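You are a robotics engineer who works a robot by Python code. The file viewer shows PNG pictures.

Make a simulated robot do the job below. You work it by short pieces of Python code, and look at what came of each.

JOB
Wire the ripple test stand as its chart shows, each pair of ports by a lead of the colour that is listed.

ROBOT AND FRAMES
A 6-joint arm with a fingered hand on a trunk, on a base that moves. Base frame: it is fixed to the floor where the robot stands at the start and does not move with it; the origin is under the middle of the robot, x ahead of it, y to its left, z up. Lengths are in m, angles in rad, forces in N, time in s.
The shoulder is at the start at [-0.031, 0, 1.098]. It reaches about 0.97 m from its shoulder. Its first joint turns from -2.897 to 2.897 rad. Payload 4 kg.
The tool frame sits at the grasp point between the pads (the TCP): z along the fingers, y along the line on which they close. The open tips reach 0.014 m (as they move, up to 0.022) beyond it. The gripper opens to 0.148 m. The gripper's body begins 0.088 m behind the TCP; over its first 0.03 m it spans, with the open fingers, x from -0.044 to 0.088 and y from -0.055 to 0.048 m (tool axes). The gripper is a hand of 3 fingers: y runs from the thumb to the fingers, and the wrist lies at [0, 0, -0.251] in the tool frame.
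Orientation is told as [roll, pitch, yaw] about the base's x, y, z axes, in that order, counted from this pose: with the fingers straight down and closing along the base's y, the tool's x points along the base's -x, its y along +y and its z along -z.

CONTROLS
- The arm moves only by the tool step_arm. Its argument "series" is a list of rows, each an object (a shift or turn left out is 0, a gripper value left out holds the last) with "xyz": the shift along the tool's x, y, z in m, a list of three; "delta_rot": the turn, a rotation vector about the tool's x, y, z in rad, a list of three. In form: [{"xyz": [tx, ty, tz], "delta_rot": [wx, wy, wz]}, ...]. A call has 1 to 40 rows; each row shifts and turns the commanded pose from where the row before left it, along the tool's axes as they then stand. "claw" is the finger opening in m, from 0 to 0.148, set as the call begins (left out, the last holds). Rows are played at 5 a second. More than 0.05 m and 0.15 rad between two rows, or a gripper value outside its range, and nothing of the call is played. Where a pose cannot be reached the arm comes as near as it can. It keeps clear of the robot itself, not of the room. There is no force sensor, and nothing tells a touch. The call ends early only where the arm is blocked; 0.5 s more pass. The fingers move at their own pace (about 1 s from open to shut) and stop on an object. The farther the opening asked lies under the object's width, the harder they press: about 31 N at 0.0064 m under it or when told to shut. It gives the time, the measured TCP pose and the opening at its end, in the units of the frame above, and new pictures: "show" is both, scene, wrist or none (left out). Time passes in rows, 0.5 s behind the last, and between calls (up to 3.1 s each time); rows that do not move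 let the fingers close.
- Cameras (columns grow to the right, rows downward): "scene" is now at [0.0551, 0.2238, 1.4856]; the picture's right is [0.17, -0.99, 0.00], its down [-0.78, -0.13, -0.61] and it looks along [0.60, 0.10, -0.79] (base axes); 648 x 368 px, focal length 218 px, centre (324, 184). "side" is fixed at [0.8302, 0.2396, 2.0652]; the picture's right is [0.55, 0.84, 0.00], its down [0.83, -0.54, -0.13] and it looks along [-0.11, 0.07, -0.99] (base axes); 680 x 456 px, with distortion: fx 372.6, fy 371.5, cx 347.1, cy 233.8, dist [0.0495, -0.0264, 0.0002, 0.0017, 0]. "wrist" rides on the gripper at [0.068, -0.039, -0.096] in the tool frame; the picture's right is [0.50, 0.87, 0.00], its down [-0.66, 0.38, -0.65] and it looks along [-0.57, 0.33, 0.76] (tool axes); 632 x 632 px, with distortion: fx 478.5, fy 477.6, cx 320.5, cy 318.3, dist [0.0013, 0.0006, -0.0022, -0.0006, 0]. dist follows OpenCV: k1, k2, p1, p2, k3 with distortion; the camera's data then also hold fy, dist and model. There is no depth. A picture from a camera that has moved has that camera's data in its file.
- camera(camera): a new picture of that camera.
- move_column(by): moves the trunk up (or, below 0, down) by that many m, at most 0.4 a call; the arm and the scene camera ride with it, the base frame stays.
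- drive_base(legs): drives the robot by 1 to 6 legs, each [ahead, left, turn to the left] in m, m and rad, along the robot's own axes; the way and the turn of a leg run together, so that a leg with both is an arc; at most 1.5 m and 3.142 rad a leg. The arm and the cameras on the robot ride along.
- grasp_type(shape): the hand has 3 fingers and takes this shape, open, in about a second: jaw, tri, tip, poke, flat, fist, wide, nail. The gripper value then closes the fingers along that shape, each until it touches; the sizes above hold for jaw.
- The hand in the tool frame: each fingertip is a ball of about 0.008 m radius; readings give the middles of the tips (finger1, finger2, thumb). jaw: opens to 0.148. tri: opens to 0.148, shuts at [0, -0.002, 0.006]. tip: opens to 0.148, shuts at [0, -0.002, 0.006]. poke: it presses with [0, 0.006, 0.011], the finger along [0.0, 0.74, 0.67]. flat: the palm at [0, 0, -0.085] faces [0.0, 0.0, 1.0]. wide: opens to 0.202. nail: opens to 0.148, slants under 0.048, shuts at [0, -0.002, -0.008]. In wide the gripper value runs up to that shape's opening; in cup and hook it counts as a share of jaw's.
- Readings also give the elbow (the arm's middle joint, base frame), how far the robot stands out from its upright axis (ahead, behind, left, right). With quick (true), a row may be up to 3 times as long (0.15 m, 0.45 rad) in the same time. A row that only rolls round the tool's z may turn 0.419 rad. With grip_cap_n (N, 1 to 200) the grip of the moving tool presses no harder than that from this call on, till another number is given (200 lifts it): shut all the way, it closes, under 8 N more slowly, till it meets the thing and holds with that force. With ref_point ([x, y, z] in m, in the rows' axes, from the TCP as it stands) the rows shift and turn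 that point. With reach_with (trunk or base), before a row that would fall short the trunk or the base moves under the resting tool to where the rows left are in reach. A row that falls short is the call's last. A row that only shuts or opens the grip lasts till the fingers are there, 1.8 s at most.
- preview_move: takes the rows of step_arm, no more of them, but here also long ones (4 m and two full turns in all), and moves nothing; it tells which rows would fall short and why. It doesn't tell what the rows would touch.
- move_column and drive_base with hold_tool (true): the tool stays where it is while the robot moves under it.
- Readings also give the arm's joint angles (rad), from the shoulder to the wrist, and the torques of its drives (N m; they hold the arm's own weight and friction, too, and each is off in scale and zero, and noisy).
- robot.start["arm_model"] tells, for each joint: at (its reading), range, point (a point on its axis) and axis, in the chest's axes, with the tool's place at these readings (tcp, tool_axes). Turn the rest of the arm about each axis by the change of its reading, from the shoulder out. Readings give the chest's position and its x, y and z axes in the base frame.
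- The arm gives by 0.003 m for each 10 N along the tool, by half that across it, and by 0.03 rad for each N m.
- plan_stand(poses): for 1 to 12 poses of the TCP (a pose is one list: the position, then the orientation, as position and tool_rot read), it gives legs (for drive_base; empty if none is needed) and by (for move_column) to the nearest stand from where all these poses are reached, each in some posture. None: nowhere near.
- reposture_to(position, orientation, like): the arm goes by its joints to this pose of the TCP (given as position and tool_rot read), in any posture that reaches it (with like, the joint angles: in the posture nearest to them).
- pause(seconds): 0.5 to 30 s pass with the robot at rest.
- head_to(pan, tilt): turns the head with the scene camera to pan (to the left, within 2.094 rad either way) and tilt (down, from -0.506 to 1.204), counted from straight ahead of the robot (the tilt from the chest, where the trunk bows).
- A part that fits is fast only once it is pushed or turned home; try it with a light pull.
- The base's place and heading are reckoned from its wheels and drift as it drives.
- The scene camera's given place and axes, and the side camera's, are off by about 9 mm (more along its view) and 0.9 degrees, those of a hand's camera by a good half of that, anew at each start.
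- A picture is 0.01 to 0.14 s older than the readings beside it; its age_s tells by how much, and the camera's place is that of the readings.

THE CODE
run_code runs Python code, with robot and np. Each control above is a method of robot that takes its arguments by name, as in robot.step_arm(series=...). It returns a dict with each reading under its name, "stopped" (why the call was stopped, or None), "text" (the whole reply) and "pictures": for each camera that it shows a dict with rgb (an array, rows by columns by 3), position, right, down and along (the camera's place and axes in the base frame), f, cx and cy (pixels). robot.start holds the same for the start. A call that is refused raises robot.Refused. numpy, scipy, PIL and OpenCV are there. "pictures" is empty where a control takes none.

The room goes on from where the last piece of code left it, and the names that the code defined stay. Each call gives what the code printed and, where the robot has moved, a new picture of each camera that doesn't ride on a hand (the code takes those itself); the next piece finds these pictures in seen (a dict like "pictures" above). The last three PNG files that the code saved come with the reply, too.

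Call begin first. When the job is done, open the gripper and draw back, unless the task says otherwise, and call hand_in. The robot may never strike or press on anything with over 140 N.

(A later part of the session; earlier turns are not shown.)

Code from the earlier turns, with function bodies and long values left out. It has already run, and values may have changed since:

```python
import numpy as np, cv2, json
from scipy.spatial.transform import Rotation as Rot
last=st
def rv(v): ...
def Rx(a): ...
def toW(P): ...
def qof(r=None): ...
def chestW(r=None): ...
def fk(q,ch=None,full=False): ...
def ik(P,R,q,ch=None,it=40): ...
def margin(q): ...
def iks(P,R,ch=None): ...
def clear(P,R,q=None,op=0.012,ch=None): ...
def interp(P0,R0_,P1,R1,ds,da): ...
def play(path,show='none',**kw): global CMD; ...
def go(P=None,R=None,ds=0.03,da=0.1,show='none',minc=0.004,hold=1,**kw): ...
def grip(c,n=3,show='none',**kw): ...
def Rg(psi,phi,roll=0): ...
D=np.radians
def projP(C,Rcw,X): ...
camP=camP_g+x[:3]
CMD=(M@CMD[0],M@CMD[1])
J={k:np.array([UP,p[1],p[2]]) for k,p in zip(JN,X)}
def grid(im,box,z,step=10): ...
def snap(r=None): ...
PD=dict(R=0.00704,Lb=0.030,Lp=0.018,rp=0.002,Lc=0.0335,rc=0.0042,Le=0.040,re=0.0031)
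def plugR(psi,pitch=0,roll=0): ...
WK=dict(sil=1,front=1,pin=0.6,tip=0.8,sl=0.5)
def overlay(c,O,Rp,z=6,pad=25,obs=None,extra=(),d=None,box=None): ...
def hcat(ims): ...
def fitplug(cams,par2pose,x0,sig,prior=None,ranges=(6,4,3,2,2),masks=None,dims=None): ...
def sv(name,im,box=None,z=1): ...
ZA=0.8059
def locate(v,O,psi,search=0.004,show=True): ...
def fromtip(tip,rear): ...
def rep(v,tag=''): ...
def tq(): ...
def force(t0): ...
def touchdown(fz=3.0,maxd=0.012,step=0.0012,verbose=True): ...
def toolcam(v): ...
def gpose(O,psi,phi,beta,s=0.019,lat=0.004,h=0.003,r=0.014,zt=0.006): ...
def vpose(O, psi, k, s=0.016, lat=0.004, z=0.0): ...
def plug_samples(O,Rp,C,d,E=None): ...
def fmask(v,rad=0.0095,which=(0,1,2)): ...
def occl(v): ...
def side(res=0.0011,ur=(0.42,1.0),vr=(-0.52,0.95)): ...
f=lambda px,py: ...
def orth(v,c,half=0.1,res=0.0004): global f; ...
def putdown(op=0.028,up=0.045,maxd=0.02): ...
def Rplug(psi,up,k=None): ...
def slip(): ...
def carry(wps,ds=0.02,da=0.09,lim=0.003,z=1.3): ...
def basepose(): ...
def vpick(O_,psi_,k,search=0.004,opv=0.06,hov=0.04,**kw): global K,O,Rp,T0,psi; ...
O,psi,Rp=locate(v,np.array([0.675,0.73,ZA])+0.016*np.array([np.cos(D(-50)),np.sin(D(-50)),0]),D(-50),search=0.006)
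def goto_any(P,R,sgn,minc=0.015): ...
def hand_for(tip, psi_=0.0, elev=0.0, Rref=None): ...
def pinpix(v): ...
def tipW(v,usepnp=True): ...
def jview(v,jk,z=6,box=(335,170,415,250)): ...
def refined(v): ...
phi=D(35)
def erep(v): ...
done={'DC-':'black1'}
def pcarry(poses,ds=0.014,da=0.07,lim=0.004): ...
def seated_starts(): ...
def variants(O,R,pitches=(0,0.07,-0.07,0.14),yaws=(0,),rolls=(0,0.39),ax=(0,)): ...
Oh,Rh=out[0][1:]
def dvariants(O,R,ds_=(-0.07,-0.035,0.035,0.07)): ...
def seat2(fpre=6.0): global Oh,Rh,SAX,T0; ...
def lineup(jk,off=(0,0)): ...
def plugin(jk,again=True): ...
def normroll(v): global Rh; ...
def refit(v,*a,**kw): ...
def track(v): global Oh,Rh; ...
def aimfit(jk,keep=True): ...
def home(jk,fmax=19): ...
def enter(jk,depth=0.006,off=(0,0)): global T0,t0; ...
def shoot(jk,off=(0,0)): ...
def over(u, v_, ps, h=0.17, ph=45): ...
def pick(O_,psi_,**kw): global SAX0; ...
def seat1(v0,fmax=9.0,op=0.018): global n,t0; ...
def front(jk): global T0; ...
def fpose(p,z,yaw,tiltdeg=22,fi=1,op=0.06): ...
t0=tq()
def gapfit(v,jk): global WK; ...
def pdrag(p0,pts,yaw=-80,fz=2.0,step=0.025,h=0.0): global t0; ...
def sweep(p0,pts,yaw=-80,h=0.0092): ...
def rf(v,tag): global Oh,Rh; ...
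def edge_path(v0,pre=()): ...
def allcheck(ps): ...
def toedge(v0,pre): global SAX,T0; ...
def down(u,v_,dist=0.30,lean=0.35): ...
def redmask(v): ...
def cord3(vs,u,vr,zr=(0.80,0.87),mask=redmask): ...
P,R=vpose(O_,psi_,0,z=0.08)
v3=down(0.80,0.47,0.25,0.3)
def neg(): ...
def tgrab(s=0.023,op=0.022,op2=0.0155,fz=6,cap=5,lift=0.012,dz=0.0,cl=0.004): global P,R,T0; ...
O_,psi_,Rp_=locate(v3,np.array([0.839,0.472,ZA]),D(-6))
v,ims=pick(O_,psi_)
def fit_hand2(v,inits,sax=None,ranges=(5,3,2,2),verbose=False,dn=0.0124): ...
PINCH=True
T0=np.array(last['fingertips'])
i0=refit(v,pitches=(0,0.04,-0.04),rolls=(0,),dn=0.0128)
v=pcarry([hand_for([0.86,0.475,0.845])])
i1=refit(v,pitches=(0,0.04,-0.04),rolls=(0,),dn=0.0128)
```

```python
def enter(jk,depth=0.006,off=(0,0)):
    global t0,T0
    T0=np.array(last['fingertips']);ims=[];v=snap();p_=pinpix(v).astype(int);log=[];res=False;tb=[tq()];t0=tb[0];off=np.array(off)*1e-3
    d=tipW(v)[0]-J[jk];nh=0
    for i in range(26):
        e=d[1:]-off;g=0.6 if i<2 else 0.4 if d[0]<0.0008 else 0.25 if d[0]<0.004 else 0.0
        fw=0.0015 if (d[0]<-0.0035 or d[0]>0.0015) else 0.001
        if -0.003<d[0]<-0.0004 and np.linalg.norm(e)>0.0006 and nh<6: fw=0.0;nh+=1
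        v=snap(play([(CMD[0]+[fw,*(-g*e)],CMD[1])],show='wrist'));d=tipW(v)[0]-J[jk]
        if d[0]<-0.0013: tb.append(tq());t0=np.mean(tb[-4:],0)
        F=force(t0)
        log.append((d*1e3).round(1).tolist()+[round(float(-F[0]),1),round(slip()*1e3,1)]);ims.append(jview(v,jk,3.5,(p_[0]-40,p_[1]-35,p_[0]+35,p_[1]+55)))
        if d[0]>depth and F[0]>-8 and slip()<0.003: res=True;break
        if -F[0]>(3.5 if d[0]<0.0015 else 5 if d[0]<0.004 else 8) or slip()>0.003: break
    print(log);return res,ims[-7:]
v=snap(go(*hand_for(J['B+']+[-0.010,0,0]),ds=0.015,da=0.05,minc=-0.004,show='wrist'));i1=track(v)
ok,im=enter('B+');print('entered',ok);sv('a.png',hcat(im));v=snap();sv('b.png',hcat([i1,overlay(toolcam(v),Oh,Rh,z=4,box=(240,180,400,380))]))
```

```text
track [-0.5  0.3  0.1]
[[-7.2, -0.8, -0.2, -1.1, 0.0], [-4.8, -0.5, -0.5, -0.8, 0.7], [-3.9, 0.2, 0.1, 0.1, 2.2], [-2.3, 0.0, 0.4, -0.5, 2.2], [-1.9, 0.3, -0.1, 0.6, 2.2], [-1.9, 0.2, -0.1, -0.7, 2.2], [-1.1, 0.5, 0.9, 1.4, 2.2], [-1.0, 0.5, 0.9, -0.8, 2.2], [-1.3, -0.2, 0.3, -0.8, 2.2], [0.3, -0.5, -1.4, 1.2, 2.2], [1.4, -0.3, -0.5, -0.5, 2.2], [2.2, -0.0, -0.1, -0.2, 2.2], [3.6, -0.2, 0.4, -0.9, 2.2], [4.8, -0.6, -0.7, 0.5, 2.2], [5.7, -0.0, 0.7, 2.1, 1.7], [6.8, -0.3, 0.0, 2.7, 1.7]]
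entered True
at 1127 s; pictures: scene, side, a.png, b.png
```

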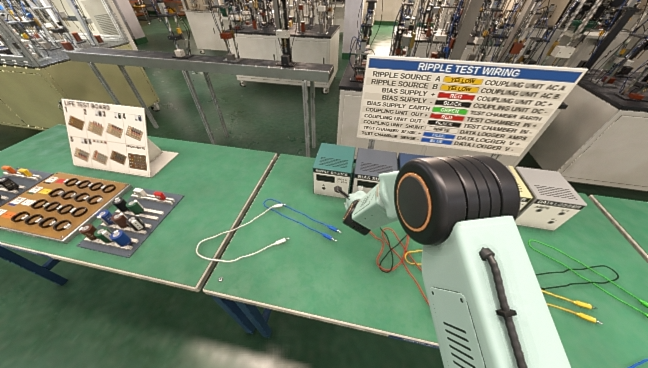

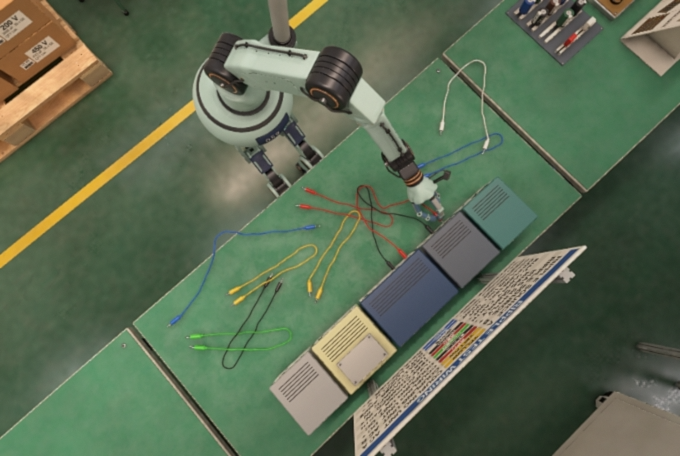

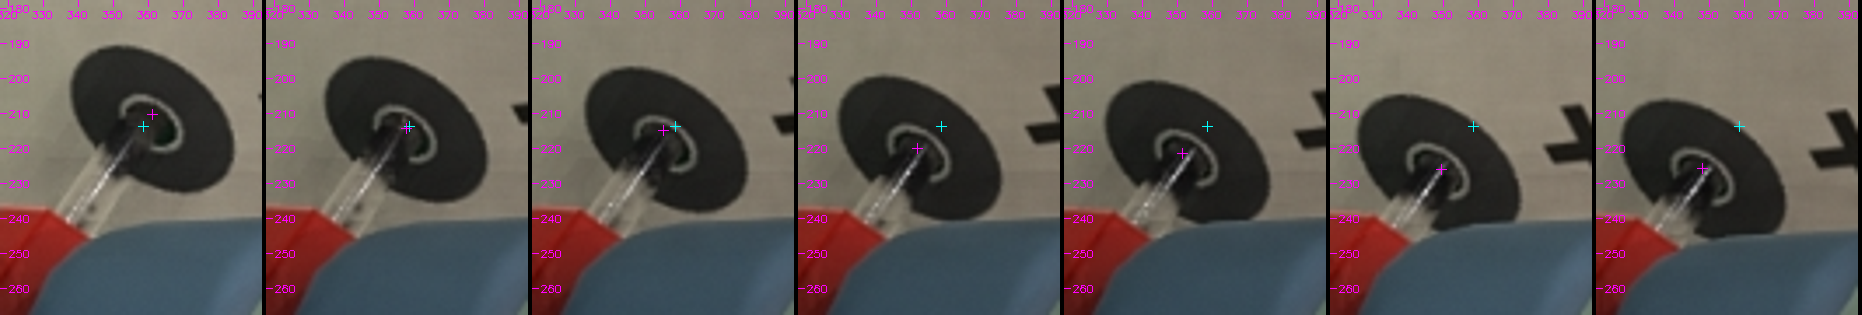

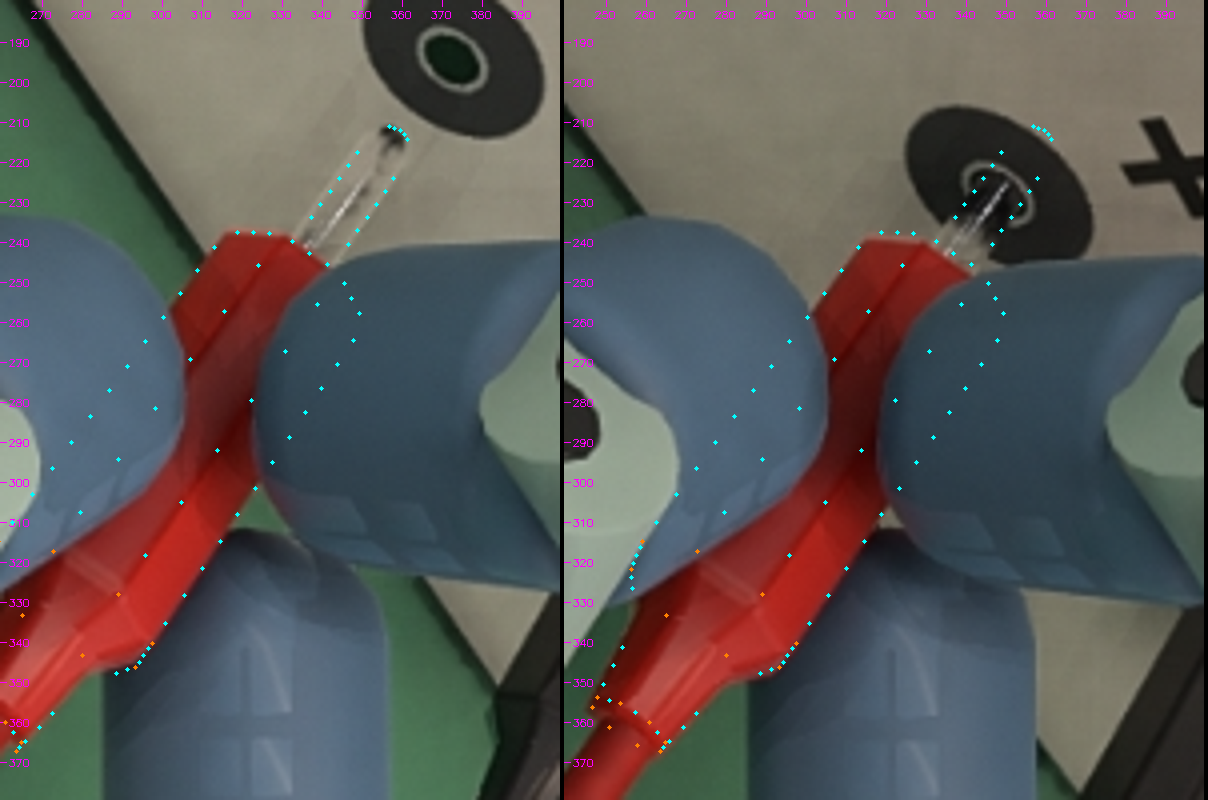

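```python
def rr(v): return (np.hypot(*v['tips'][:,:2].T)*1e3).round(1)
ims=[]
for i in range(4):
    v=snap(play([(CMD[0]+[0.002,0,-0.0004],CMD[1])],show='wrist'));F=force(t0);d=tipW(v)[0]-J['B+'];print((d*1e3).round(1),F.round(1),rr(v),last['opening']);ims.append(overlay(toolcam(v),Oh,Rh,z=2.5,box=(240,190,390,380)))
    if d[0]>0.0105 or F[0]<-7: break
sv('a.png',hcat(ims))
```

```text
[ 8.6 -0.2  0.2] [-5.1 -0.6  1.4] [ 3.4 13.6 12.5] 0.0119
[11.1  0.3 -1.1] [-3.1 -0.7  0.1] [ 3.4 13.6 12.5] 0.0119
at 1129 s; pictures: scene, side, a.png
```

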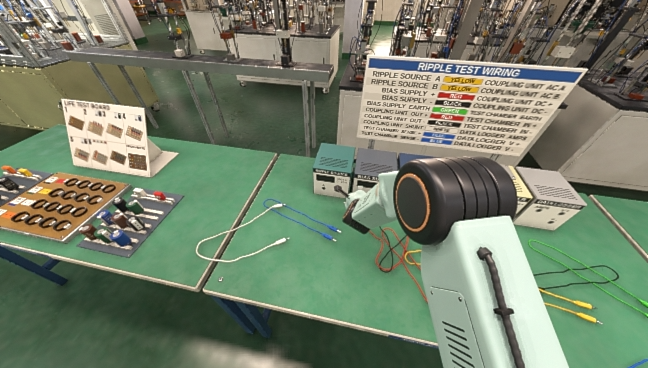

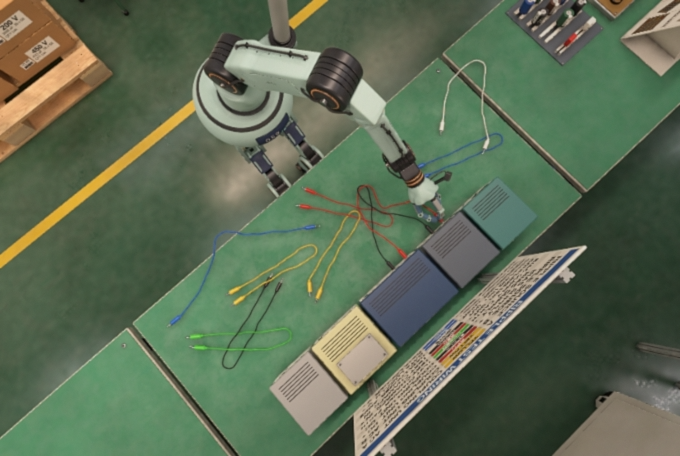

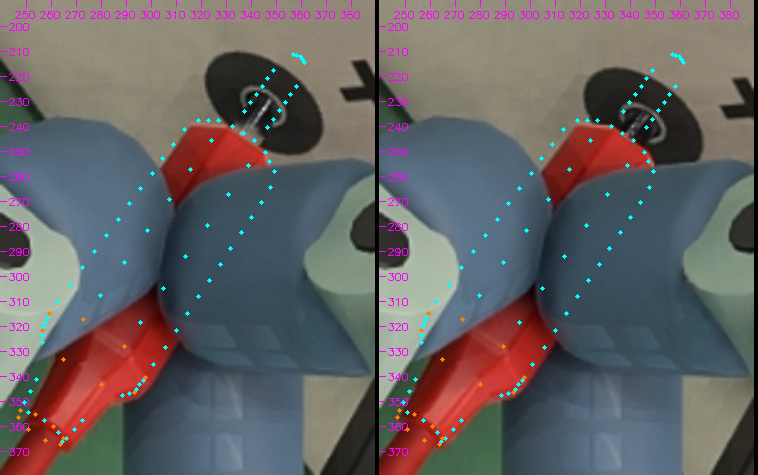

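```python
def home(jk,fmax=18,cap=12):
    log=[];ims=[];tight=False
    for i in range(22):
        v=snap(play([(CMD[0]+[0.002,0,-0.0004],CMD[1])],show='wrist'));F=force(t0);d=tipW(v)[0]-J[jk];log.append((round(float(d[0])*1e3,1),round(float(-F[0]),1),round(float(F[2]),1),round(float(rr(v)[1:].mean()),1)))
        ims.append(overlay(toolcam(v),Oh,Rh,z=2.5,box=(240,190,390,380)))
        if not tight and d[0]>0.0105: tight=True;grip(0.0,n=2,grip_cap_n=cap)
        if F[0]<-fmax or d[0]>0.0245 or rr(v)[1:].mean()<10.3: break
    print(log,'lat',(d[1:]*1e3).round(1),F.round(1))
    return v,ims
v,ims=home('B+');sv('a.png',hcat(ims[-5:]));sv('b.png',v,box=(240,180,400,380),z=4)
```

```text
[(12.8, 4.6, 0.5, 12.8), (14.3, 3.8, 0.1, 12.2), (15.4, 6.5, 2.5, 11.9), (16.1, 8.9, 2.8, 11.9), (16.7, 13.6, 6.8, 11.5), (18.0, 14.0, 5.4, 11.5), (19.0, 16.5, 7.3, 11.5), (20.6, 16.8, 7.6, 11.8), (22.5, 19.7, 10.3, 11.2)] lat [ 0.9 -0.4] [-19.7  -2.2  10.3]
at 1134 s; pictures: scene, side, a.png, b.png
```

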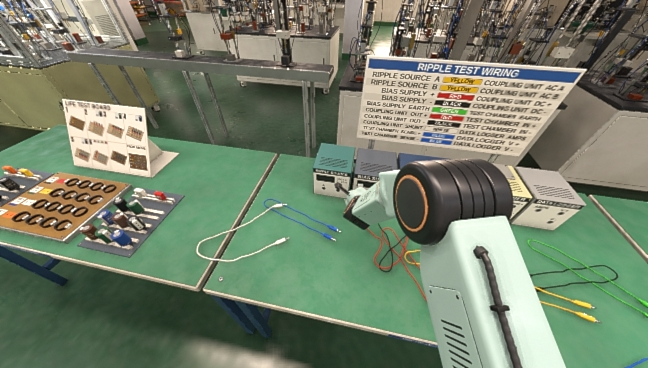

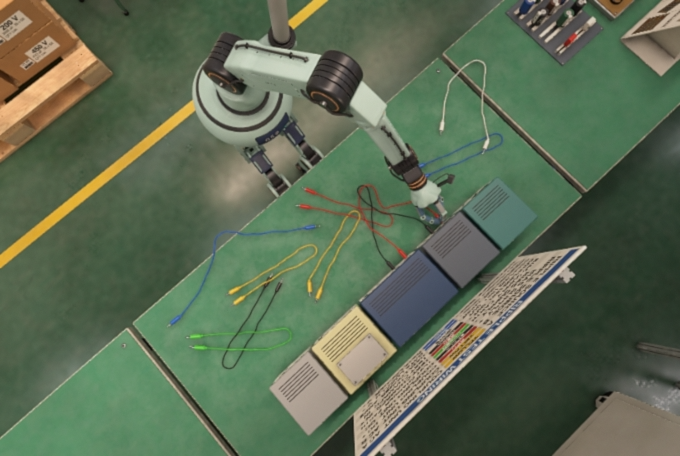

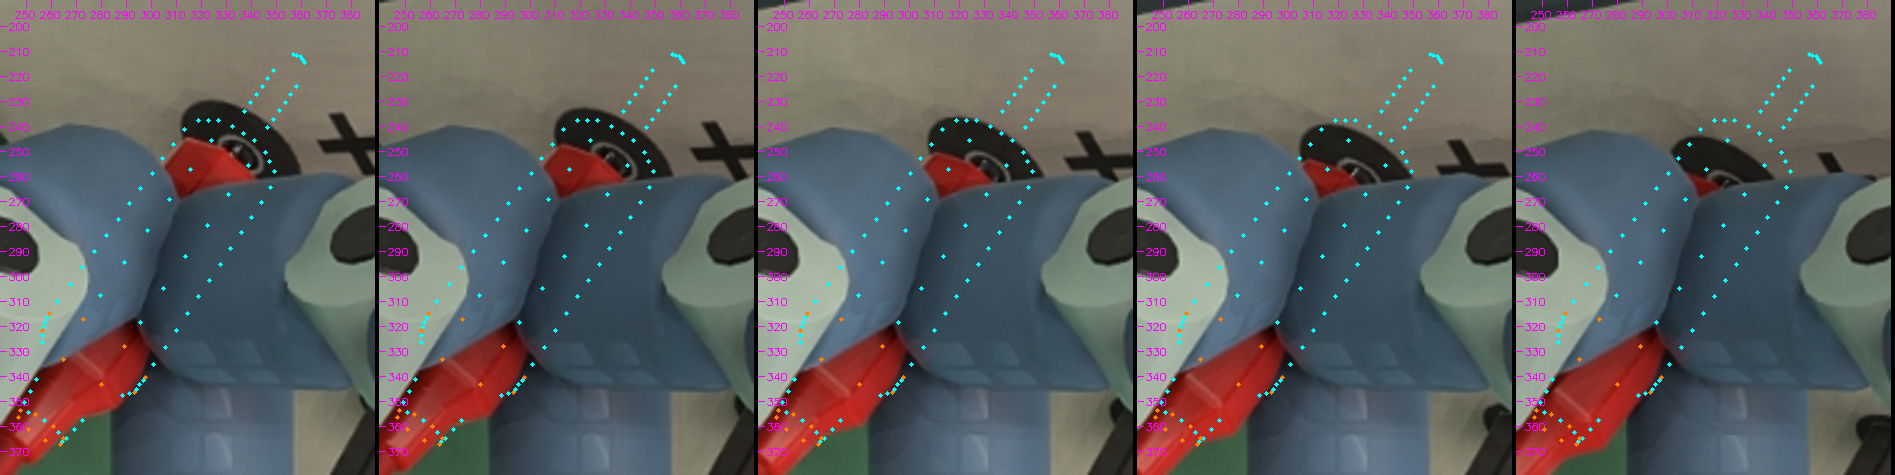

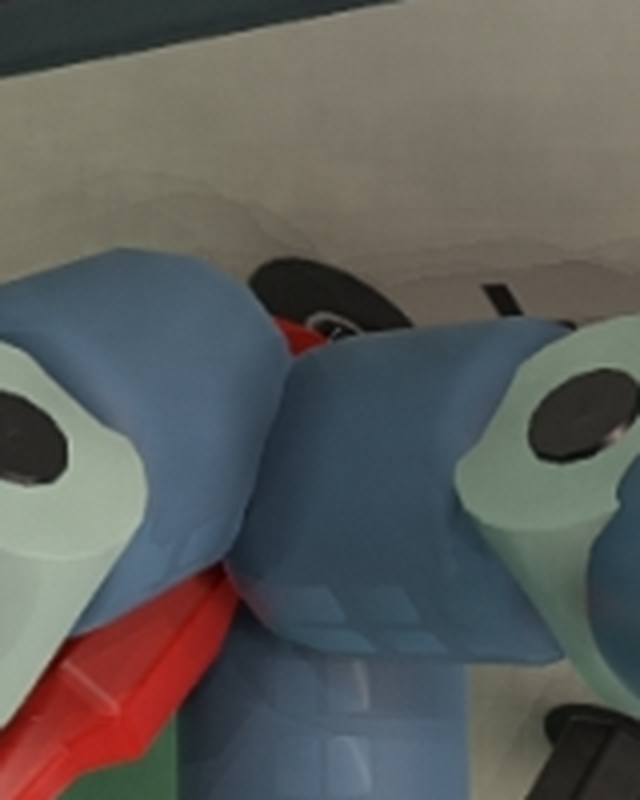

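```python
ims=[]
for i in range(8):
    F=force(t0)
    if abs(F[0])<2 and abs(F[2])<2: break
    st_=np.clip(F*np.array([0.00035,0.0003,0.00045]),-0.003,0.003)
    v=snap(play([(CMD[0]+st_,CMD[1])],show='wrist'));print(((tipW(v)[0]-J['B+'])*1e3).round(1),force(t0).round(1),rr(v));ims.append(grid(v['rgb'],(240,190,390,380),2.5,20))
sv('a.png',hcat(ims[-5:]))
```

```text
[22.7  0.8 -1. ] [-7.4 -0.4  2.6] [ 1.3 12.4 10.1]
[22.4  0.5 -0.5] [-3.8 -0.4  0.6] [ 1.3 12.4 10.1]
[22.1 -0.1 -0.2] [-1.8  0.2 -0.7] [ 1.3 11.9 10.1]
at 1135 s; pictures: scene, side, a.png
```

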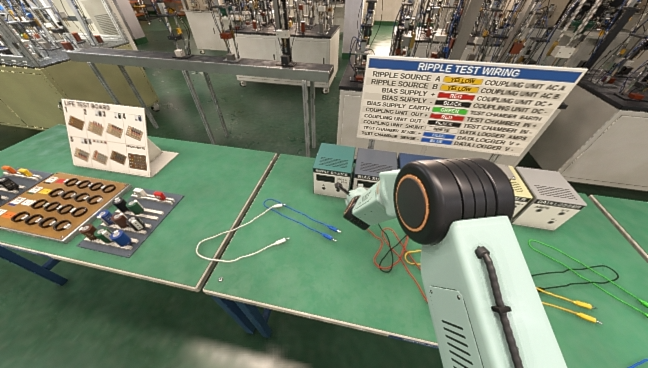

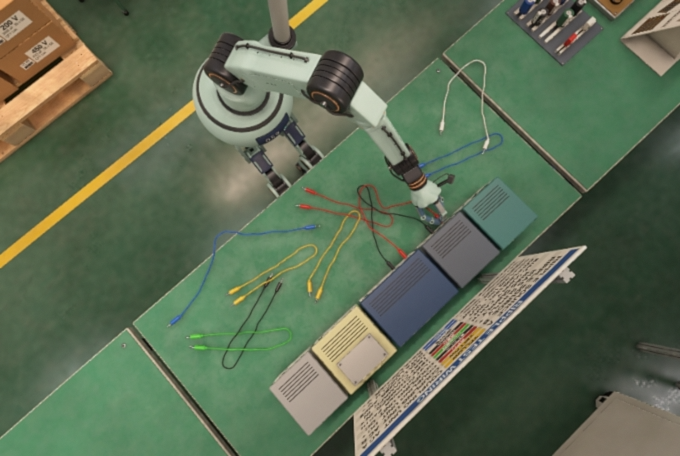

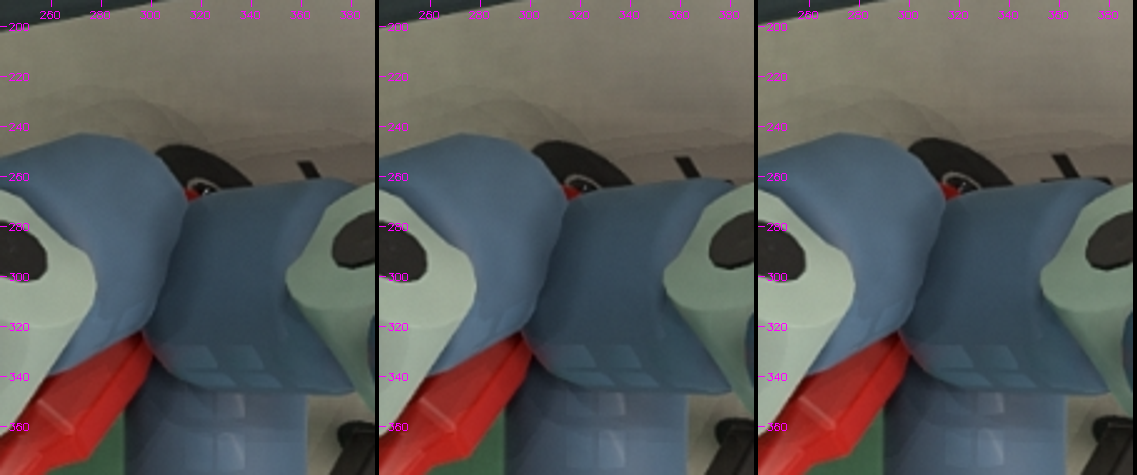

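```python
def jfit(v,jk,gaps=(0.004,0.007,0.010)):
    global WK
    c=refined(v);best=None;W0_=dict(WK);WK=dict(WK,pin=0,tip=0,front=0.5)
    p2=lambda x:(J[jk]+[0.008,x[1],x[2]]+plugR(x[3],x[4])[:,0]*(x[0]-0.008),plugR(x[3],x[4],x[5]))
    try:
        for g_ in gaps:
            for r0 in (0,0.39):
                x,inf=fitplug([c],p2,[-g_,0,0,0,-0.02,r0],np.array([.003,.0003,.0003,.02,.04,.3]),masks=[fmask(v)],ranges=(5,3,2,2))
                O,Rp=p2(x);C,Rk,E,mm,nr,w=inf['obs'][0];e=((projP(C,Rk,plug_samples(O,Rp,C,PD,E)[0])-mm)*nr).sum(1);sc=float((w*np.exp(-0.5*(e/0.7)**2)).sum())
                if best is None or sc>best[0]: best=(sc,x)
    finally: WK=W0_
    sc,x=best;print(jk,'gap mm',round(-x[0]*1e3,1),'lat',(x[1:3]*1e3).round(1),'yaw,pitch',np.degrees(x[3:5]).round(1),'score',round(sc,1))
    return x,p2(x),overlay(c,*p2(x),z=4,pad=22)
v=snap(grip(0.03,n=5,show='wrist',grip_cap_n=200))
v=snap(go(CMD[0]+[-0.010,0,-0.004],ds=0.005,minc=-0.004,show='wrist'))
x,pp,im=jfit(v,'B+');sv('a.png',hcat([v['rgb'],im]))
```

```text
B+ gap mm 3.7 lat [-0.3  0.2] yaw,pitch [ 0.7 -1.3] score 36.3
at 1138 s; pictures: scene, side, a.png
```

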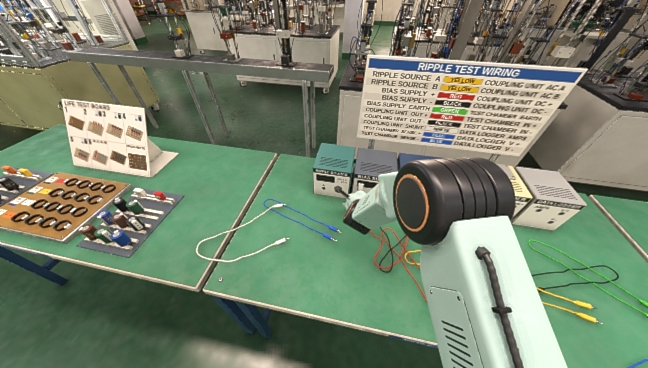

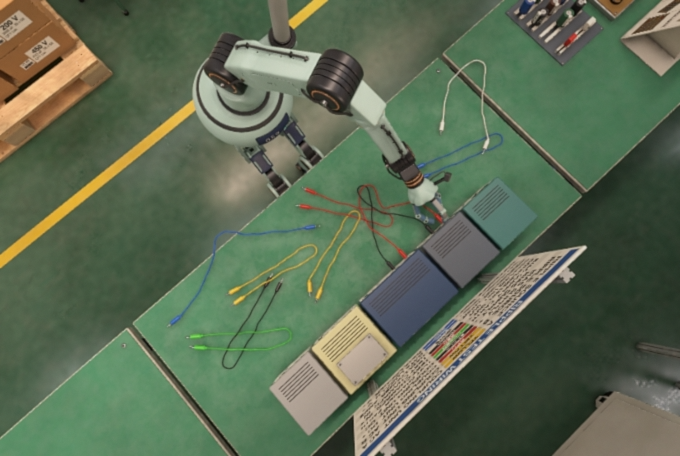

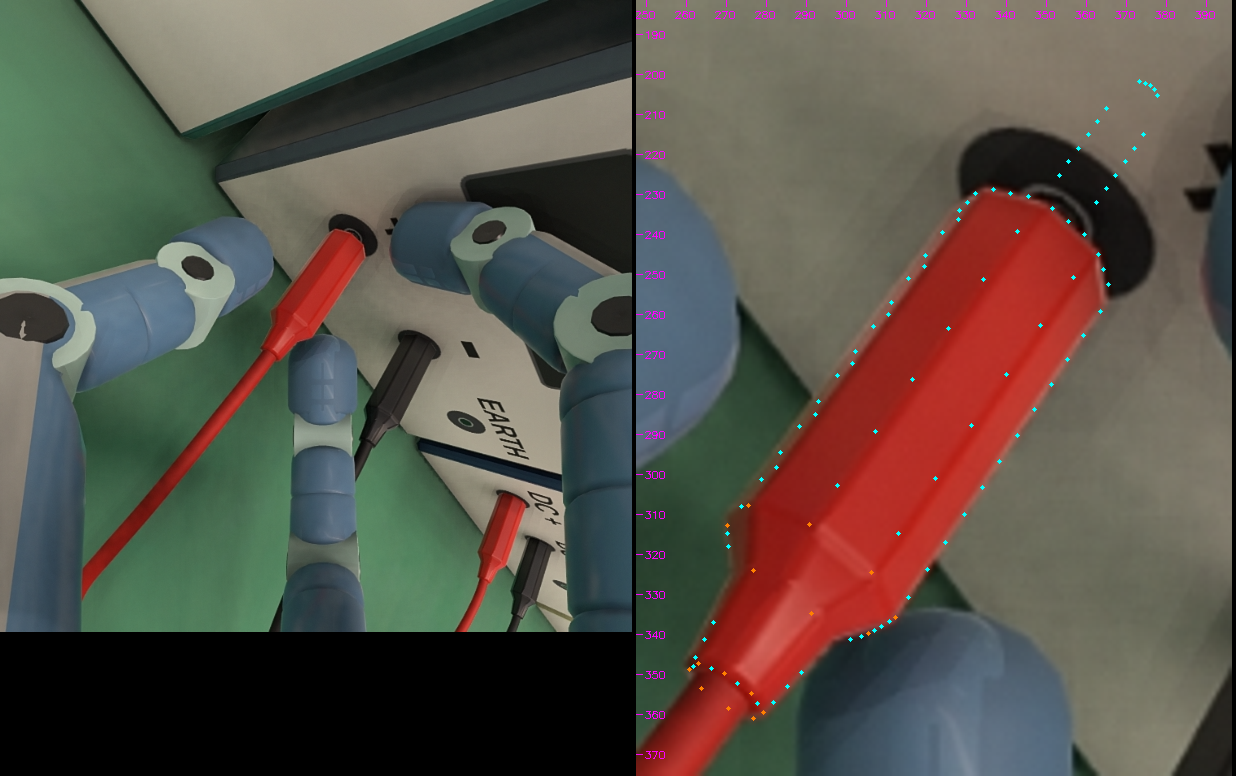

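```python
def regrip(jk,O_,tilt_=18,s=0.0235):
    global Oh,Rh,t0,T0
    R=Rg(0,D(tilt_));P=O_-[s,0,0]-R[:,2]*0.006
    grip(0.026,n=1)
    v=snap(go(P,R,ds=0.006,da=0.06,minc=-0.004,show='wrist',hold=2))
    for i in range(2):
        e=P-refined(v)['tool'][0]
        if np.linalg.norm(e)<0.0007: break
        v=snap(play([(CMD[0]+0.8*e,CMD[1])]*2,show='wrist'))
    Pt,Rt_=refined(v)['tool'];Oh=(O_-Pt)@Rt_;Rh=Rt_.T@np.eye(3);t0=tq()
    v=snap(grip(0.0,n=8,show='wrist',grip_cap_n=8));v=snap(grip(0.0,n=2,show='wrist',grip_cap_n=14));T0=np.array(last['fingertips'])
    print('regrip err',((P-Pt)*1e3).round(1),'r',rr(v),'F',force(t0).round(1));return v
def home(jk,fmax=20):
    log=[];F=force(t0)
    for i in range(20):
        lat=np.clip(F[1:]*0.00015,-0.0005,0.0005)*(np.abs(F[1:])>1.5)
        v=snap(play([(CMD[0]+[0.002,*lat],CMD[1])],show='wrist'));F=force(t0);d=tipW(v)[0]-J[jk];log.append((round(float(d[0])*1e3,1),round(float(-F[0]),1),round(float(F[2]),1)))
        if F[0]<-fmax or d[0]>0.0235 or slip()>0.005: break
    print(log,'lat',(d[1:]*1e3).round(1),F.round(1),'slip',round(slip()*1e3,1))
    return v,grid(v['rgb'],(270,190,390,380),4,20)
def pulltest(jk,f=4.0):
    for i in range(10):
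        F=force(t0);st_=-0.004 if F[0]<-8 else -0.0015
        v=snap(play([(CMD[0]+[st_,0,0],CMD[1])],show='wrist'));F=force(t0)
        if F[0]>f: break
    print('pull',F.round(1),'depth',round((tipW(v)[0]-J[jk])[0]*1e3,1))
    play([(CMD[0]+[0.0025*k,0,0],CMD[1]) for k in (1,2)]);print('re-press',force(t0).round(1))
def letgo(jk):
    F=force(t0);play([(CMD[0]+[min(0,F[0]*0.0003),0,0],CMD[1])]*2)
    v=snap(grip(0.03,n=4,grip_cap_n=200,show='wrist'))
    v=snap(go(CMD[0]+[-0.008,0,0.003],ds=0.006,minc=-0.01,show='wrist'));x,pp,im=jfit(v,jk,gaps=(0.0,0.002,0.004))
    go(CMD[0]+[-0.006,0,0.02],ds=0.01,minc=-0.01,hold=0);go(CMD[0]+[-0.03,0,0.035],ds=0.02,minc=-0.01,hold=0)
    return x,im
v=regrip('B+',pp[0]);i0=grid(v['rgb'],(270,190,390,380),4,20)
v,i1=home('B+');sv('a.png',hcat([i0,i1]))
```

```text
regrip err [-0.4  0.3 -0.2] r [12.5 11.4 11.6] F [ 1.2 -0.   0.8]
[(15.2, 3.1, 0.6), (15.6, 8.9, 1.9), (16.1, 10.9, 1.5), (18.7, 11.0, 1.7), (20.3, 12.4, 1.6), (20.8, 16.4, 2.5), (20.9, 17.3, 0.8), (21.9, 19.8, 1.9), (22.2, 24.9, 3.5)] lat [0.2 0.7] [-24.9  -2.9   3.5] slip 2.3
at 1149 s; pictures: scene, side, a.png
```

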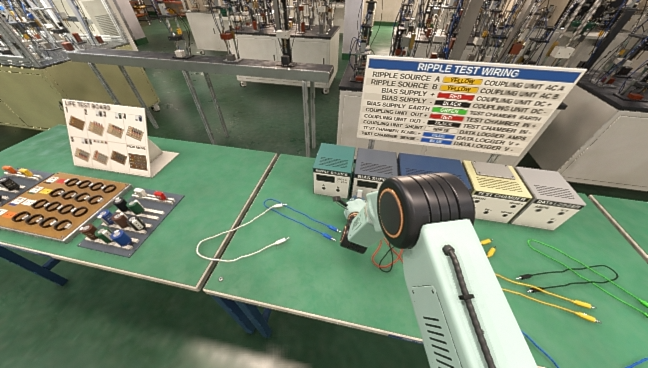

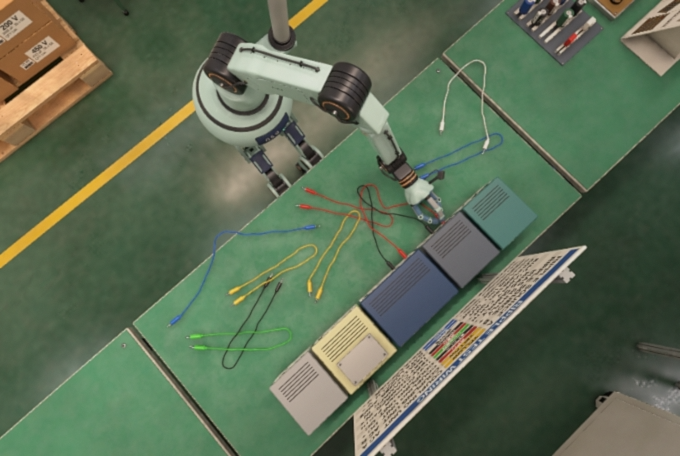

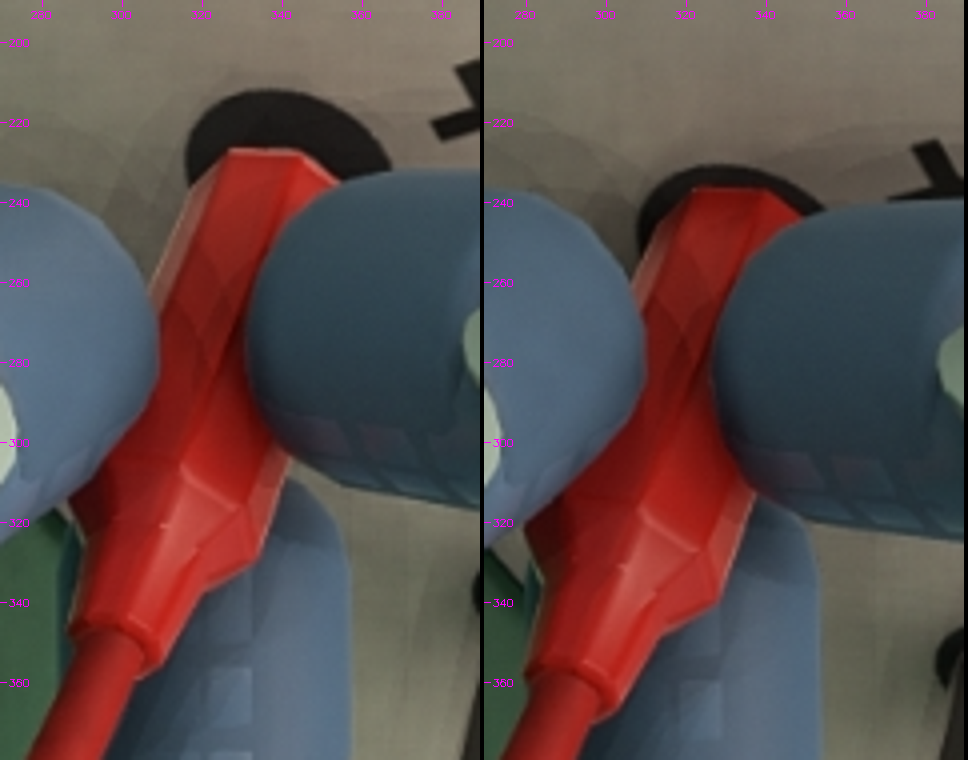

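```python
pulltest('B+');x,im=letgo('B+');done['B+']='red1'
sv('a.png',im);grip(0.1,n=2);v3=down(0.70,0.20,0.36,0.2)
sv('b.png',orth(v3,(0.70,0.16),0.22,0.0005));sv('c.png',side())
```

```text
pull [ 4.1 -0.8 -0.2] depth 20.0
re-press [-3.4 -2.   0.7]
B+ gap mm 1.1 lat [0.2 0.4] yaw,pitch [-2.2  1.8] score 45.3
at 1163 s; pictures: scene, side, a.png, b.png, c.png
```

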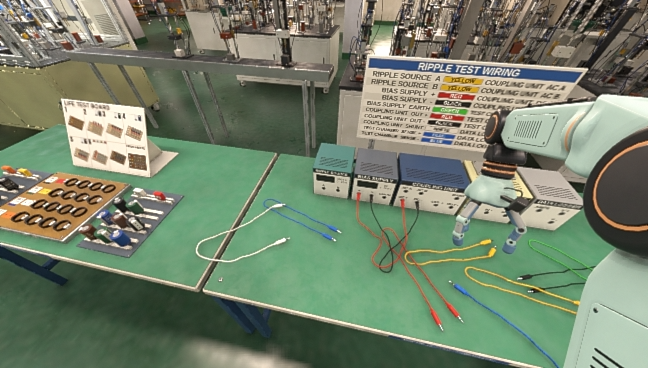

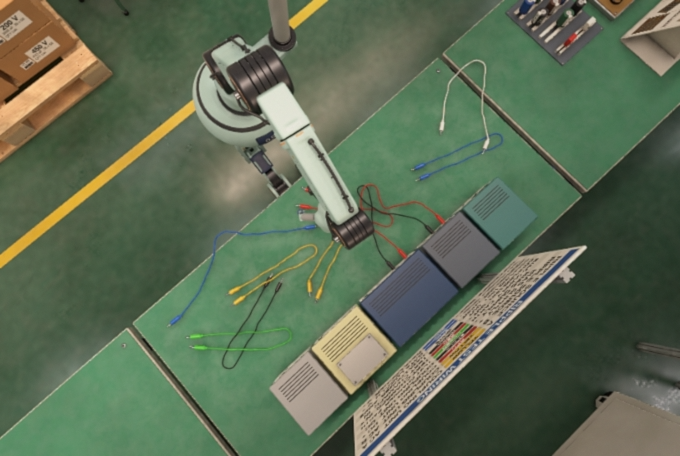

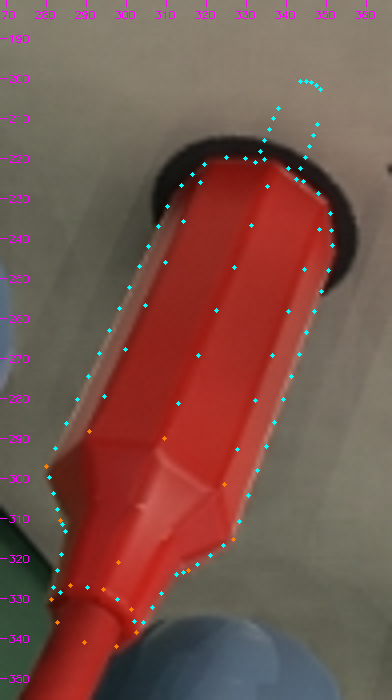

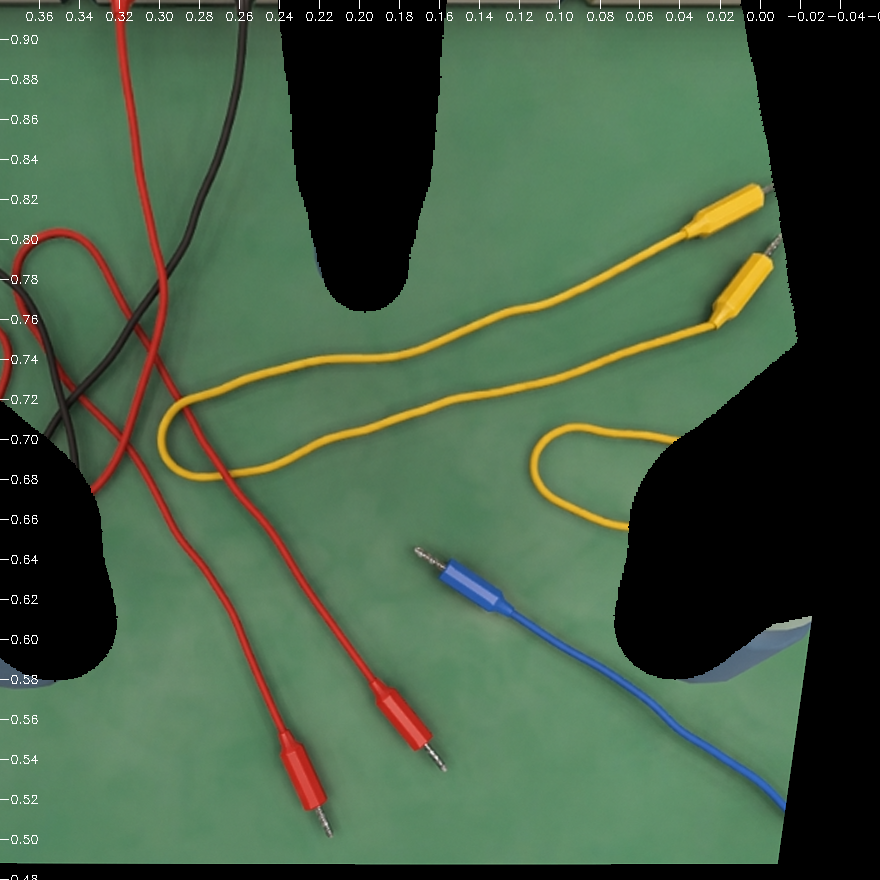

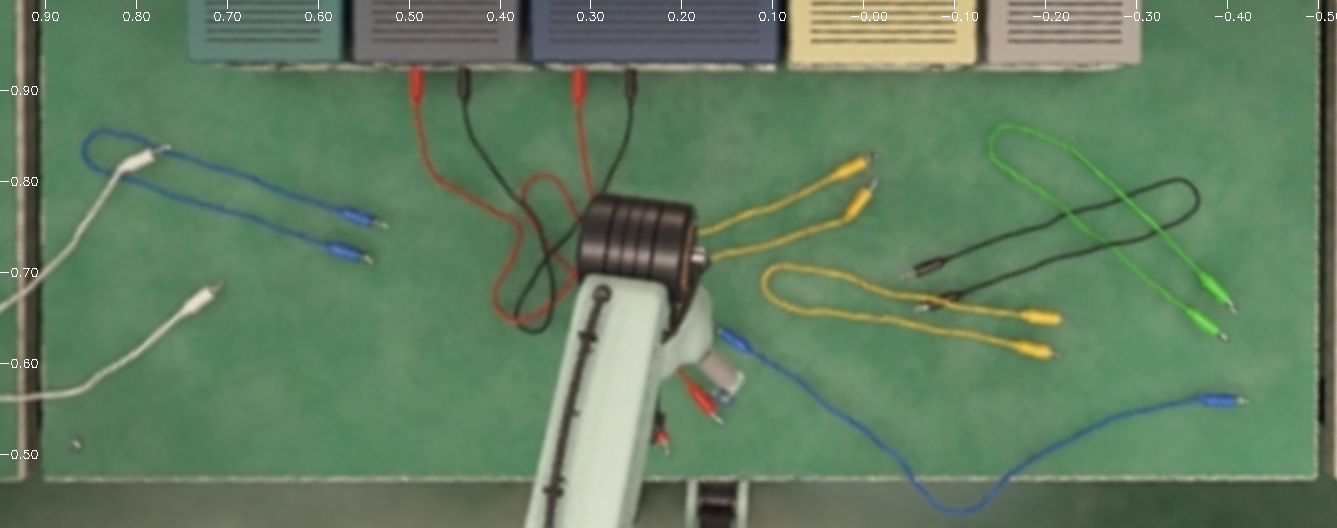

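```python
O_,psi_=fromtip(f(776,187),f(686,232));print(O_,np.degrees(psi_))
def sim(P0,R0_,sgn,wps,k):
    q=iks(P0,R0_)[0 if sgn<0 else 1];cur=(P0,R0_);mm=margin(q);sing=9;out=[]
    for p,ps,up in wps:
        nx=(np.array(p,float),Rplug(D(ps),D(up),k))
        for P_,R_ in interp(*cur,*nx,0.03,0.12):
            q,ok=ik(P_,R_,q)
            if not ok: return None
            mm=min(mm,margin(q));sing=min(sing,abs(q[4]))
        cur=nx
    return round(mm,2),round(sing,2),q.round(2)
for k in (1,-1,3):
  for sgn in (1,-1):
    for hd in (-90,-45,0,45):
        P0,R0_=vpose(O_,psi_,k,z=0.02)
        w=[([0.78,0.10,0.95],-65,0),([0.70,0.25,1.10],(hd-65)/2,30),([0.66,0.30,1.30],hd,60),([0.62,0.40,1.52],hd,70),([0.58,0.58,1.48],hd,70)]
        r_=sim(P0,R0_,sgn,w,k)
        if r_ and r_[0]>0.1: print(k,sgn,hd,r_)
```

```text
[0.8185 0.0081 0.8059] -63.434948822922046
1 1 0 (0.41, np.float64(0.33), array([-1.34, -0.16,  1.52, -1.33,  1.39, -1.3 ]))
-1 1 0 (0.41, np.float64(0.33), array([-1.34, -0.16,  1.52, -1.33,  1.39,  0.79]))
-1 1 45 (0.46, np.float64(0.47), array([-0.76, -0.44,  1.71, -0.02,  0.54, -0.61]))
3 1 0 (0.11, np.float64(0.33), array([-1.34, -0.16,  1.52, -1.33,  1.39,  2.89]))
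3 1 45 (0.46, np.float64(0.47), array([-0.76, -0.44,  1.71, -0.02,  0.54,  1.48]))
at 1163 s; pictures: none, as the robot has not moved
```

```python
HEAD=toW(seen['scene']['position']);print(HEAD)
def sim(P0,R0_,sgn,wps,k,verbose=False):
    s=iks(P0,R0_)
    if not s: return None
    q=s[0 if sgn<0 else 1];cur=(P0,R0_);mm=margin(q);sing=9;hd=9;dq=0;ch=chestW();cl=9
    for p,ps,up in wps:
        nx=(np.array(p,float),Rplug(D(ps),D(up),k))
        for P_,R_ in interp(*cur,*nx,0.03,0.12):
            q2,ok=ik(P_,R_,q,ch)
            if not ok: return None
            dq=max(dq,np.abs(q2-q).max());q=q2;mm=min(mm,margin(q));sing=min(sing,abs(q[4]));pt=fk(q,ch,True)[3]
            X=np.array([pt[2]+(pt[4]-pt[2])*t for t in (0,.25,.5,.75,1)]+[P_-R_[:,2]*0.12,P_+R_@camP]);hd=min(hd,np.linalg.norm(X-HEAD,axis=1).min())
            c=clear(P_,R_,q,0.02,ch);cl=min(cl,c['box'],c['chart'])
        cur=nx
        if verbose: print(p,q.round(2),round(mm,2),round(hd,2))
    return dict(m=round(mm,2),sing=round(float(sing),2),head=round(float(hd),2),dq=round(float(dq),2),cl=round(cl,3))
for k in (1,-1,3):
  for h1,h2,h3 in [(20,60,0),(45,90,0),(45,70,-30),(45,90,45),(30,45,-45)]:
   for upm in (40,60):
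    for hend in (-90,-45):
        P0,R0_=vpose(O_,psi_,k,z=0.02)
        w=[([0.78,0.10,0.95],-65,0),([0.70,0.22,1.10],-20,upm/2),([0.66,0.27,1.30],h1,upm),([0.66,0.30,1.53],h1,upm),([0.54,0.76,1.50],h2,upm),([0.57,0.56,1.15],h3,upm/3),([0.53,0.38,0.83],hend,0)]
        r_=sim(P0,R0_,1,w,k)
        if r_ and r_['m']>0.1: print(k,(h1,h2,h3),upm,hend,r_)
```

```text
[0.2921 0.509  1.4956]
-1 (20, 60, 0) 60 -90 {'m': 0.2, 'sing': 0.27, 'head': 0.09, 'dq': 0.29, 'cl': 0.068}
-1 (20, 60, 0) 60 -45 {'m': 0.2, 'sing': 0.26, 'head': 0.09, 'dq': 0.29, 'cl': 0.068}
-1 (45, 90, 0) 60 -90 {'m': 0.2, 'sing': 0.27, 'head': 0.12, 'dq': 0.32, 'cl': 0.068}
-1 (45, 90, 0) 60 -45 {'m': 0.2, 'sing': 0.26, 'head': 0.12, 'dq': 0.32, 'cl': 0.068}
-1 (45, 70, -30) 60 -90 {'m': 0.2, 'sing': 0.27, 'head': 0.08, 'dq': 0.32, 'cl': 0.068}
-1 (45, 70, -30) 60 -45 {'m': 0.2, 'sing': 0.26, 'head': 0.08, 'dq': 0.32, 'cl': 0.068}
-1 (45, 90, 45) 60 -90 {'m': 0.2, 'sing': 0.27, 'head': 0.14, 'dq': 0.32, 'cl': 0.068}
-1 (45, 90, 45) 60 -45 {'m': 0.2, 'sing': 0.26, 'head': 0.14, 'dq': 0.32, 'cl': 0.068}
-1 (30, 45, -45) 60 -90 {'m': 0.2, 'sing': 0.27, 'head': 0.05, 'dq': 0.31, 'cl': 0.068}
-1 (30, 45, -45) 60 -45 {'m': 0.2, 'sing': 0.26, 'head': 0.05, 'dq': 0.31, 'cl': 0.068}
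3 (20, 60, 0) 60 -45 {'m': 0.13, 'sing': 0.27, 'head': 0.09, 'dq': 0.29, 'cl': 0.023}
3 (45, 90, 0) 60 -45 {'m': 0.13, 'sing': 0.27, 'head': 0.12, 'dq': 0.32, 'cl': 0.023}
3 (45, 90, 45) 60 -45 {'m': 0.19, 'sing': 0.27, 'head': 0.14, 'dq': 0.32, 'cl': 0.023}
at 1163 s; pictures: none, as the robot has not moved
```

```python
for k in (1,-1,3):
  for h1,h2,h3 in [(20,30,45),(30,45,60),(45,45,70),(30,60,80)]:
   for upm in (45,60):
    for hend in (90,60):
        P0,R0_=vpose(O_,psi_,k,z=0.02)
        w=[([0.78,0.10,0.95],-65,0),([0.70,0.22,1.10],-20,upm/2),([0.66,0.27,1.30],h1,upm),([0.64,0.30,1.53],h1,upm),([0.55,0.40,1.50],h2,upm),([0.54,0.43,1.42],h2,upm),([0.58,0.62,1.13],h3,upm/3),([0.53,0.78,0.83],hend,0)]
        r_=sim(P0,R0_,1,w,k)
        if r_ and r_['m']>0.1: print(k,(h1,h2,h3),upm,hend,r_)
```

```text
-1 (20, 30, 45) 45 90 {'m': 0.51, 'sing': 0.68, 'head': 0.14, 'dq': 0.19, 'cl': 0.068}
-1 (20, 30, 45) 45 60 {'m': 0.51, 'sing': 0.68, 'head': 0.14, 'dq': 0.19, 'cl': 0.068}
-1 (20, 30, 45) 60 90 {'m': 0.42, 'sing': 0.42, 'head': 0.14, 'dq': 0.29, 'cl': 0.068}
-1 (20, 30, 45) 60 60 {'m': 0.42, 'sing': 0.42, 'head': 0.14, 'dq': 0.29, 'cl': 0.068}
-1 (30, 45, 60) 45 90 {'m': 0.4, 'sing': 0.68, 'head': 0.15, 'dq': 0.21, 'cl': 0.068}
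-1 (30, 45, 60) 45 60 {'m': 0.4, 'sing': 0.68, 'head': 0.14, 'dq': 0.21, 'cl': 0.068}
-1 (30, 45, 60) 60 90 {'m': 0.44, 'sing': 0.45, 'head': 0.15, 'dq': 0.31, 'cl': 0.068}
-1 (30, 45, 60) 60 60 {'m': 0.44, 'sing': 0.45, 'head': 0.14, 'dq': 0.31, 'cl': 0.068}
-1 (45, 45, 70) 45 90 {'m': 0.21, 'sing': 0.68, 'head': 0.15, 'dq': 0.22, 'cl': 0.068}
-1 (45, 45, 70) 45 60 {'m': 0.21, 'sing': 0.68, 'head': 0.15, 'dq': 0.22, 'cl': 0.068}
-1 (45, 45, 70) 60 90 {'m': 0.4, 'sing': 0.46, 'head': 0.15, 'dq': 0.32, 'cl': 0.068}
-1 (45, 45, 70) 60 60 {'m': 0.4, 'sing': 0.46, 'head': 0.15, 'dq': 0.32, 'cl': 0.068}
-1 (30, 60, 80) 45 90 {'m': 0.29, 'sing': 0.68, 'head': 0.15, 'dq': 0.21, 'cl': 0.068}
-1 (30, 60, 80) 45 60 {'m': 0.29, 'sing': 0.68, 'head': 0.15, 'dq': 0.21, 'cl': 0.068}
-1 (30, 60, 80) 60 90 {'m': 0.37, 'sing': 0.45, 'head': 0.15, 'dq': 0.31, 'cl': 0.068}
-1 (30, 60, 80) 60 60 {'m': 0.37, 'sing': 0.45, 'head': 0.15, 'dq': 0.31, 'cl': 0.068}
3 (20, 30, 45) 45 90 {'m': 0.51, 'sing': 0.68, 'head': 0.14, 'dq': 0.19, 'cl': 0.023}
3 (20, 30, 45) 45 60 {'m': 0.51, 'sing': 0.68, 'head': 0.14, 'dq': 0.19, 'cl': 0.023}
3 (20, 30, 45) 60 90 {'m': 0.42, 'sing': 0.42, 'head': 0.14, 'dq': 0.29, 'cl': 0.023}
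3 (20, 30, 45) 60 60 {'m': 0.42, 'sing': 0.42, 'head': 0.14, 'dq': 0.29, 'cl': 0.023}
3 (30, 45, 60) 45 90 {'m': 0.4, 'sing': 0.68, 'head': 0.15, 'dq': 0.21, 'cl': 0.023}
3 (30, 45, 60) 45 60 {'m': 0.4, 'sing': 0.68, 'head': 0.14, 'dq': 0.21, 'cl': 0.023}
3 (30, 45, 60) 60 90 {'m': 0.44, 'sing': 0.45, 'head': 0.15, 'dq': 0.31, 'cl': 0.023}
3 (30, 45, 60) 60 60 {'m': 0.44, 'sing': 0.45, 'head': 0.14, 'dq': 0.31, 'cl': 0.023}
3 (45, 45, 70) 45 90 {'m': 0.21, 'sing': 0.68, 'head': 0.15, 'dq': 0.22, 'cl': 0.023}
3 (45, 45, 70) 45 60 {'m': 0.21, 'sing': 0.68, 'head': 0.15, 'dq': 0.22, 'cl': 0.023}
3 (45, 45, 70) 60 90 {'m': 0.4, 'sing': 0.46, 'head': 0.15, 'dq': 0.32, 'cl': 0.023}
3 (45, 45, 70) 60 60 {'m': 0.4, 'sing': 0.46, 'head': 0.15, 'dq': 0.32, 'cl': 0.023}
3 (30, 60, 80) 45 90 {'m': 0.29, 'sing': 0.68, 'head': 0.15, 'dq': 0.21, 'cl': 0.023}
3 (30, 60, 80) 45 60 {'m': 0.29, 'sing': 0.68, 'head': 0.15, 'dq': 0.21, 'cl': 0.023}
3 (30, 60, 80) 60 90 {'m': 0.37, 'sing': 0.45, 'head': 0.15, 'dq': 0.31, 'cl': 0.023}
3 (30, 60, 80) 60 60 {'m': 0.37, 'sing': 0.45, 'head': 0.15, 'dq': 0.31, 'cl': 0.023}
at 1163 s; pictures: none, as the robot has not moved
```

```python
def npick(O_,psi_,k,sgn=1,**kw):
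    grip(0.05,n=2,grip_cap_n=200);P,R=vpose(O_,psi_,k,z=0.10);goto_any(P,R,sgn)
    kw.setdefault('opv',0.05);kw.setdefault('s',0.015)
    return vpick(O_,psi_,k,**kw)
O_,psi_=np.array([0.822,0.001,ZA]),D(-64)
ims=npick(O_,psi_,-1,op=0.023);sv('a.png',hcat(ims))
```

```text
plug [0.8217 0.0034 0.8061] psi -62.3 roll -0.0 n 56 cost 6
down op 0.0237 err [-0.3  2.  -0.6] tq [0.5, -22.35, 0.91, -5.94, 0.1, -0.07, -0.07] [[-17.5, 17.0, 2.8], [0.4, -13.1, 2.6], [-32.7, -12.9, 2.0]]
shut op 0.0168 err [ 0.1  1.7 -1.6] tq [1.81, -22.01, 0.92, -5.25, -0.13, 0.2, -0.11] [[-16.4, 13.9, 1.9], [-5.5, -10.4, 1.9], [-29.4, -11.1, 1.9]]
up op 0.0163 err [-0.5  0.7 16.6] tq [1.6, -24.6, 0.66, -6.73, 0.01, 0.05, -0.09] [[-15.9, 12.9, 20.1], [-4.2, -11.2, 19.9], [-28.8, -12.1, 20.0]]
at 1182 s; pictures: scene, side, a.png
```

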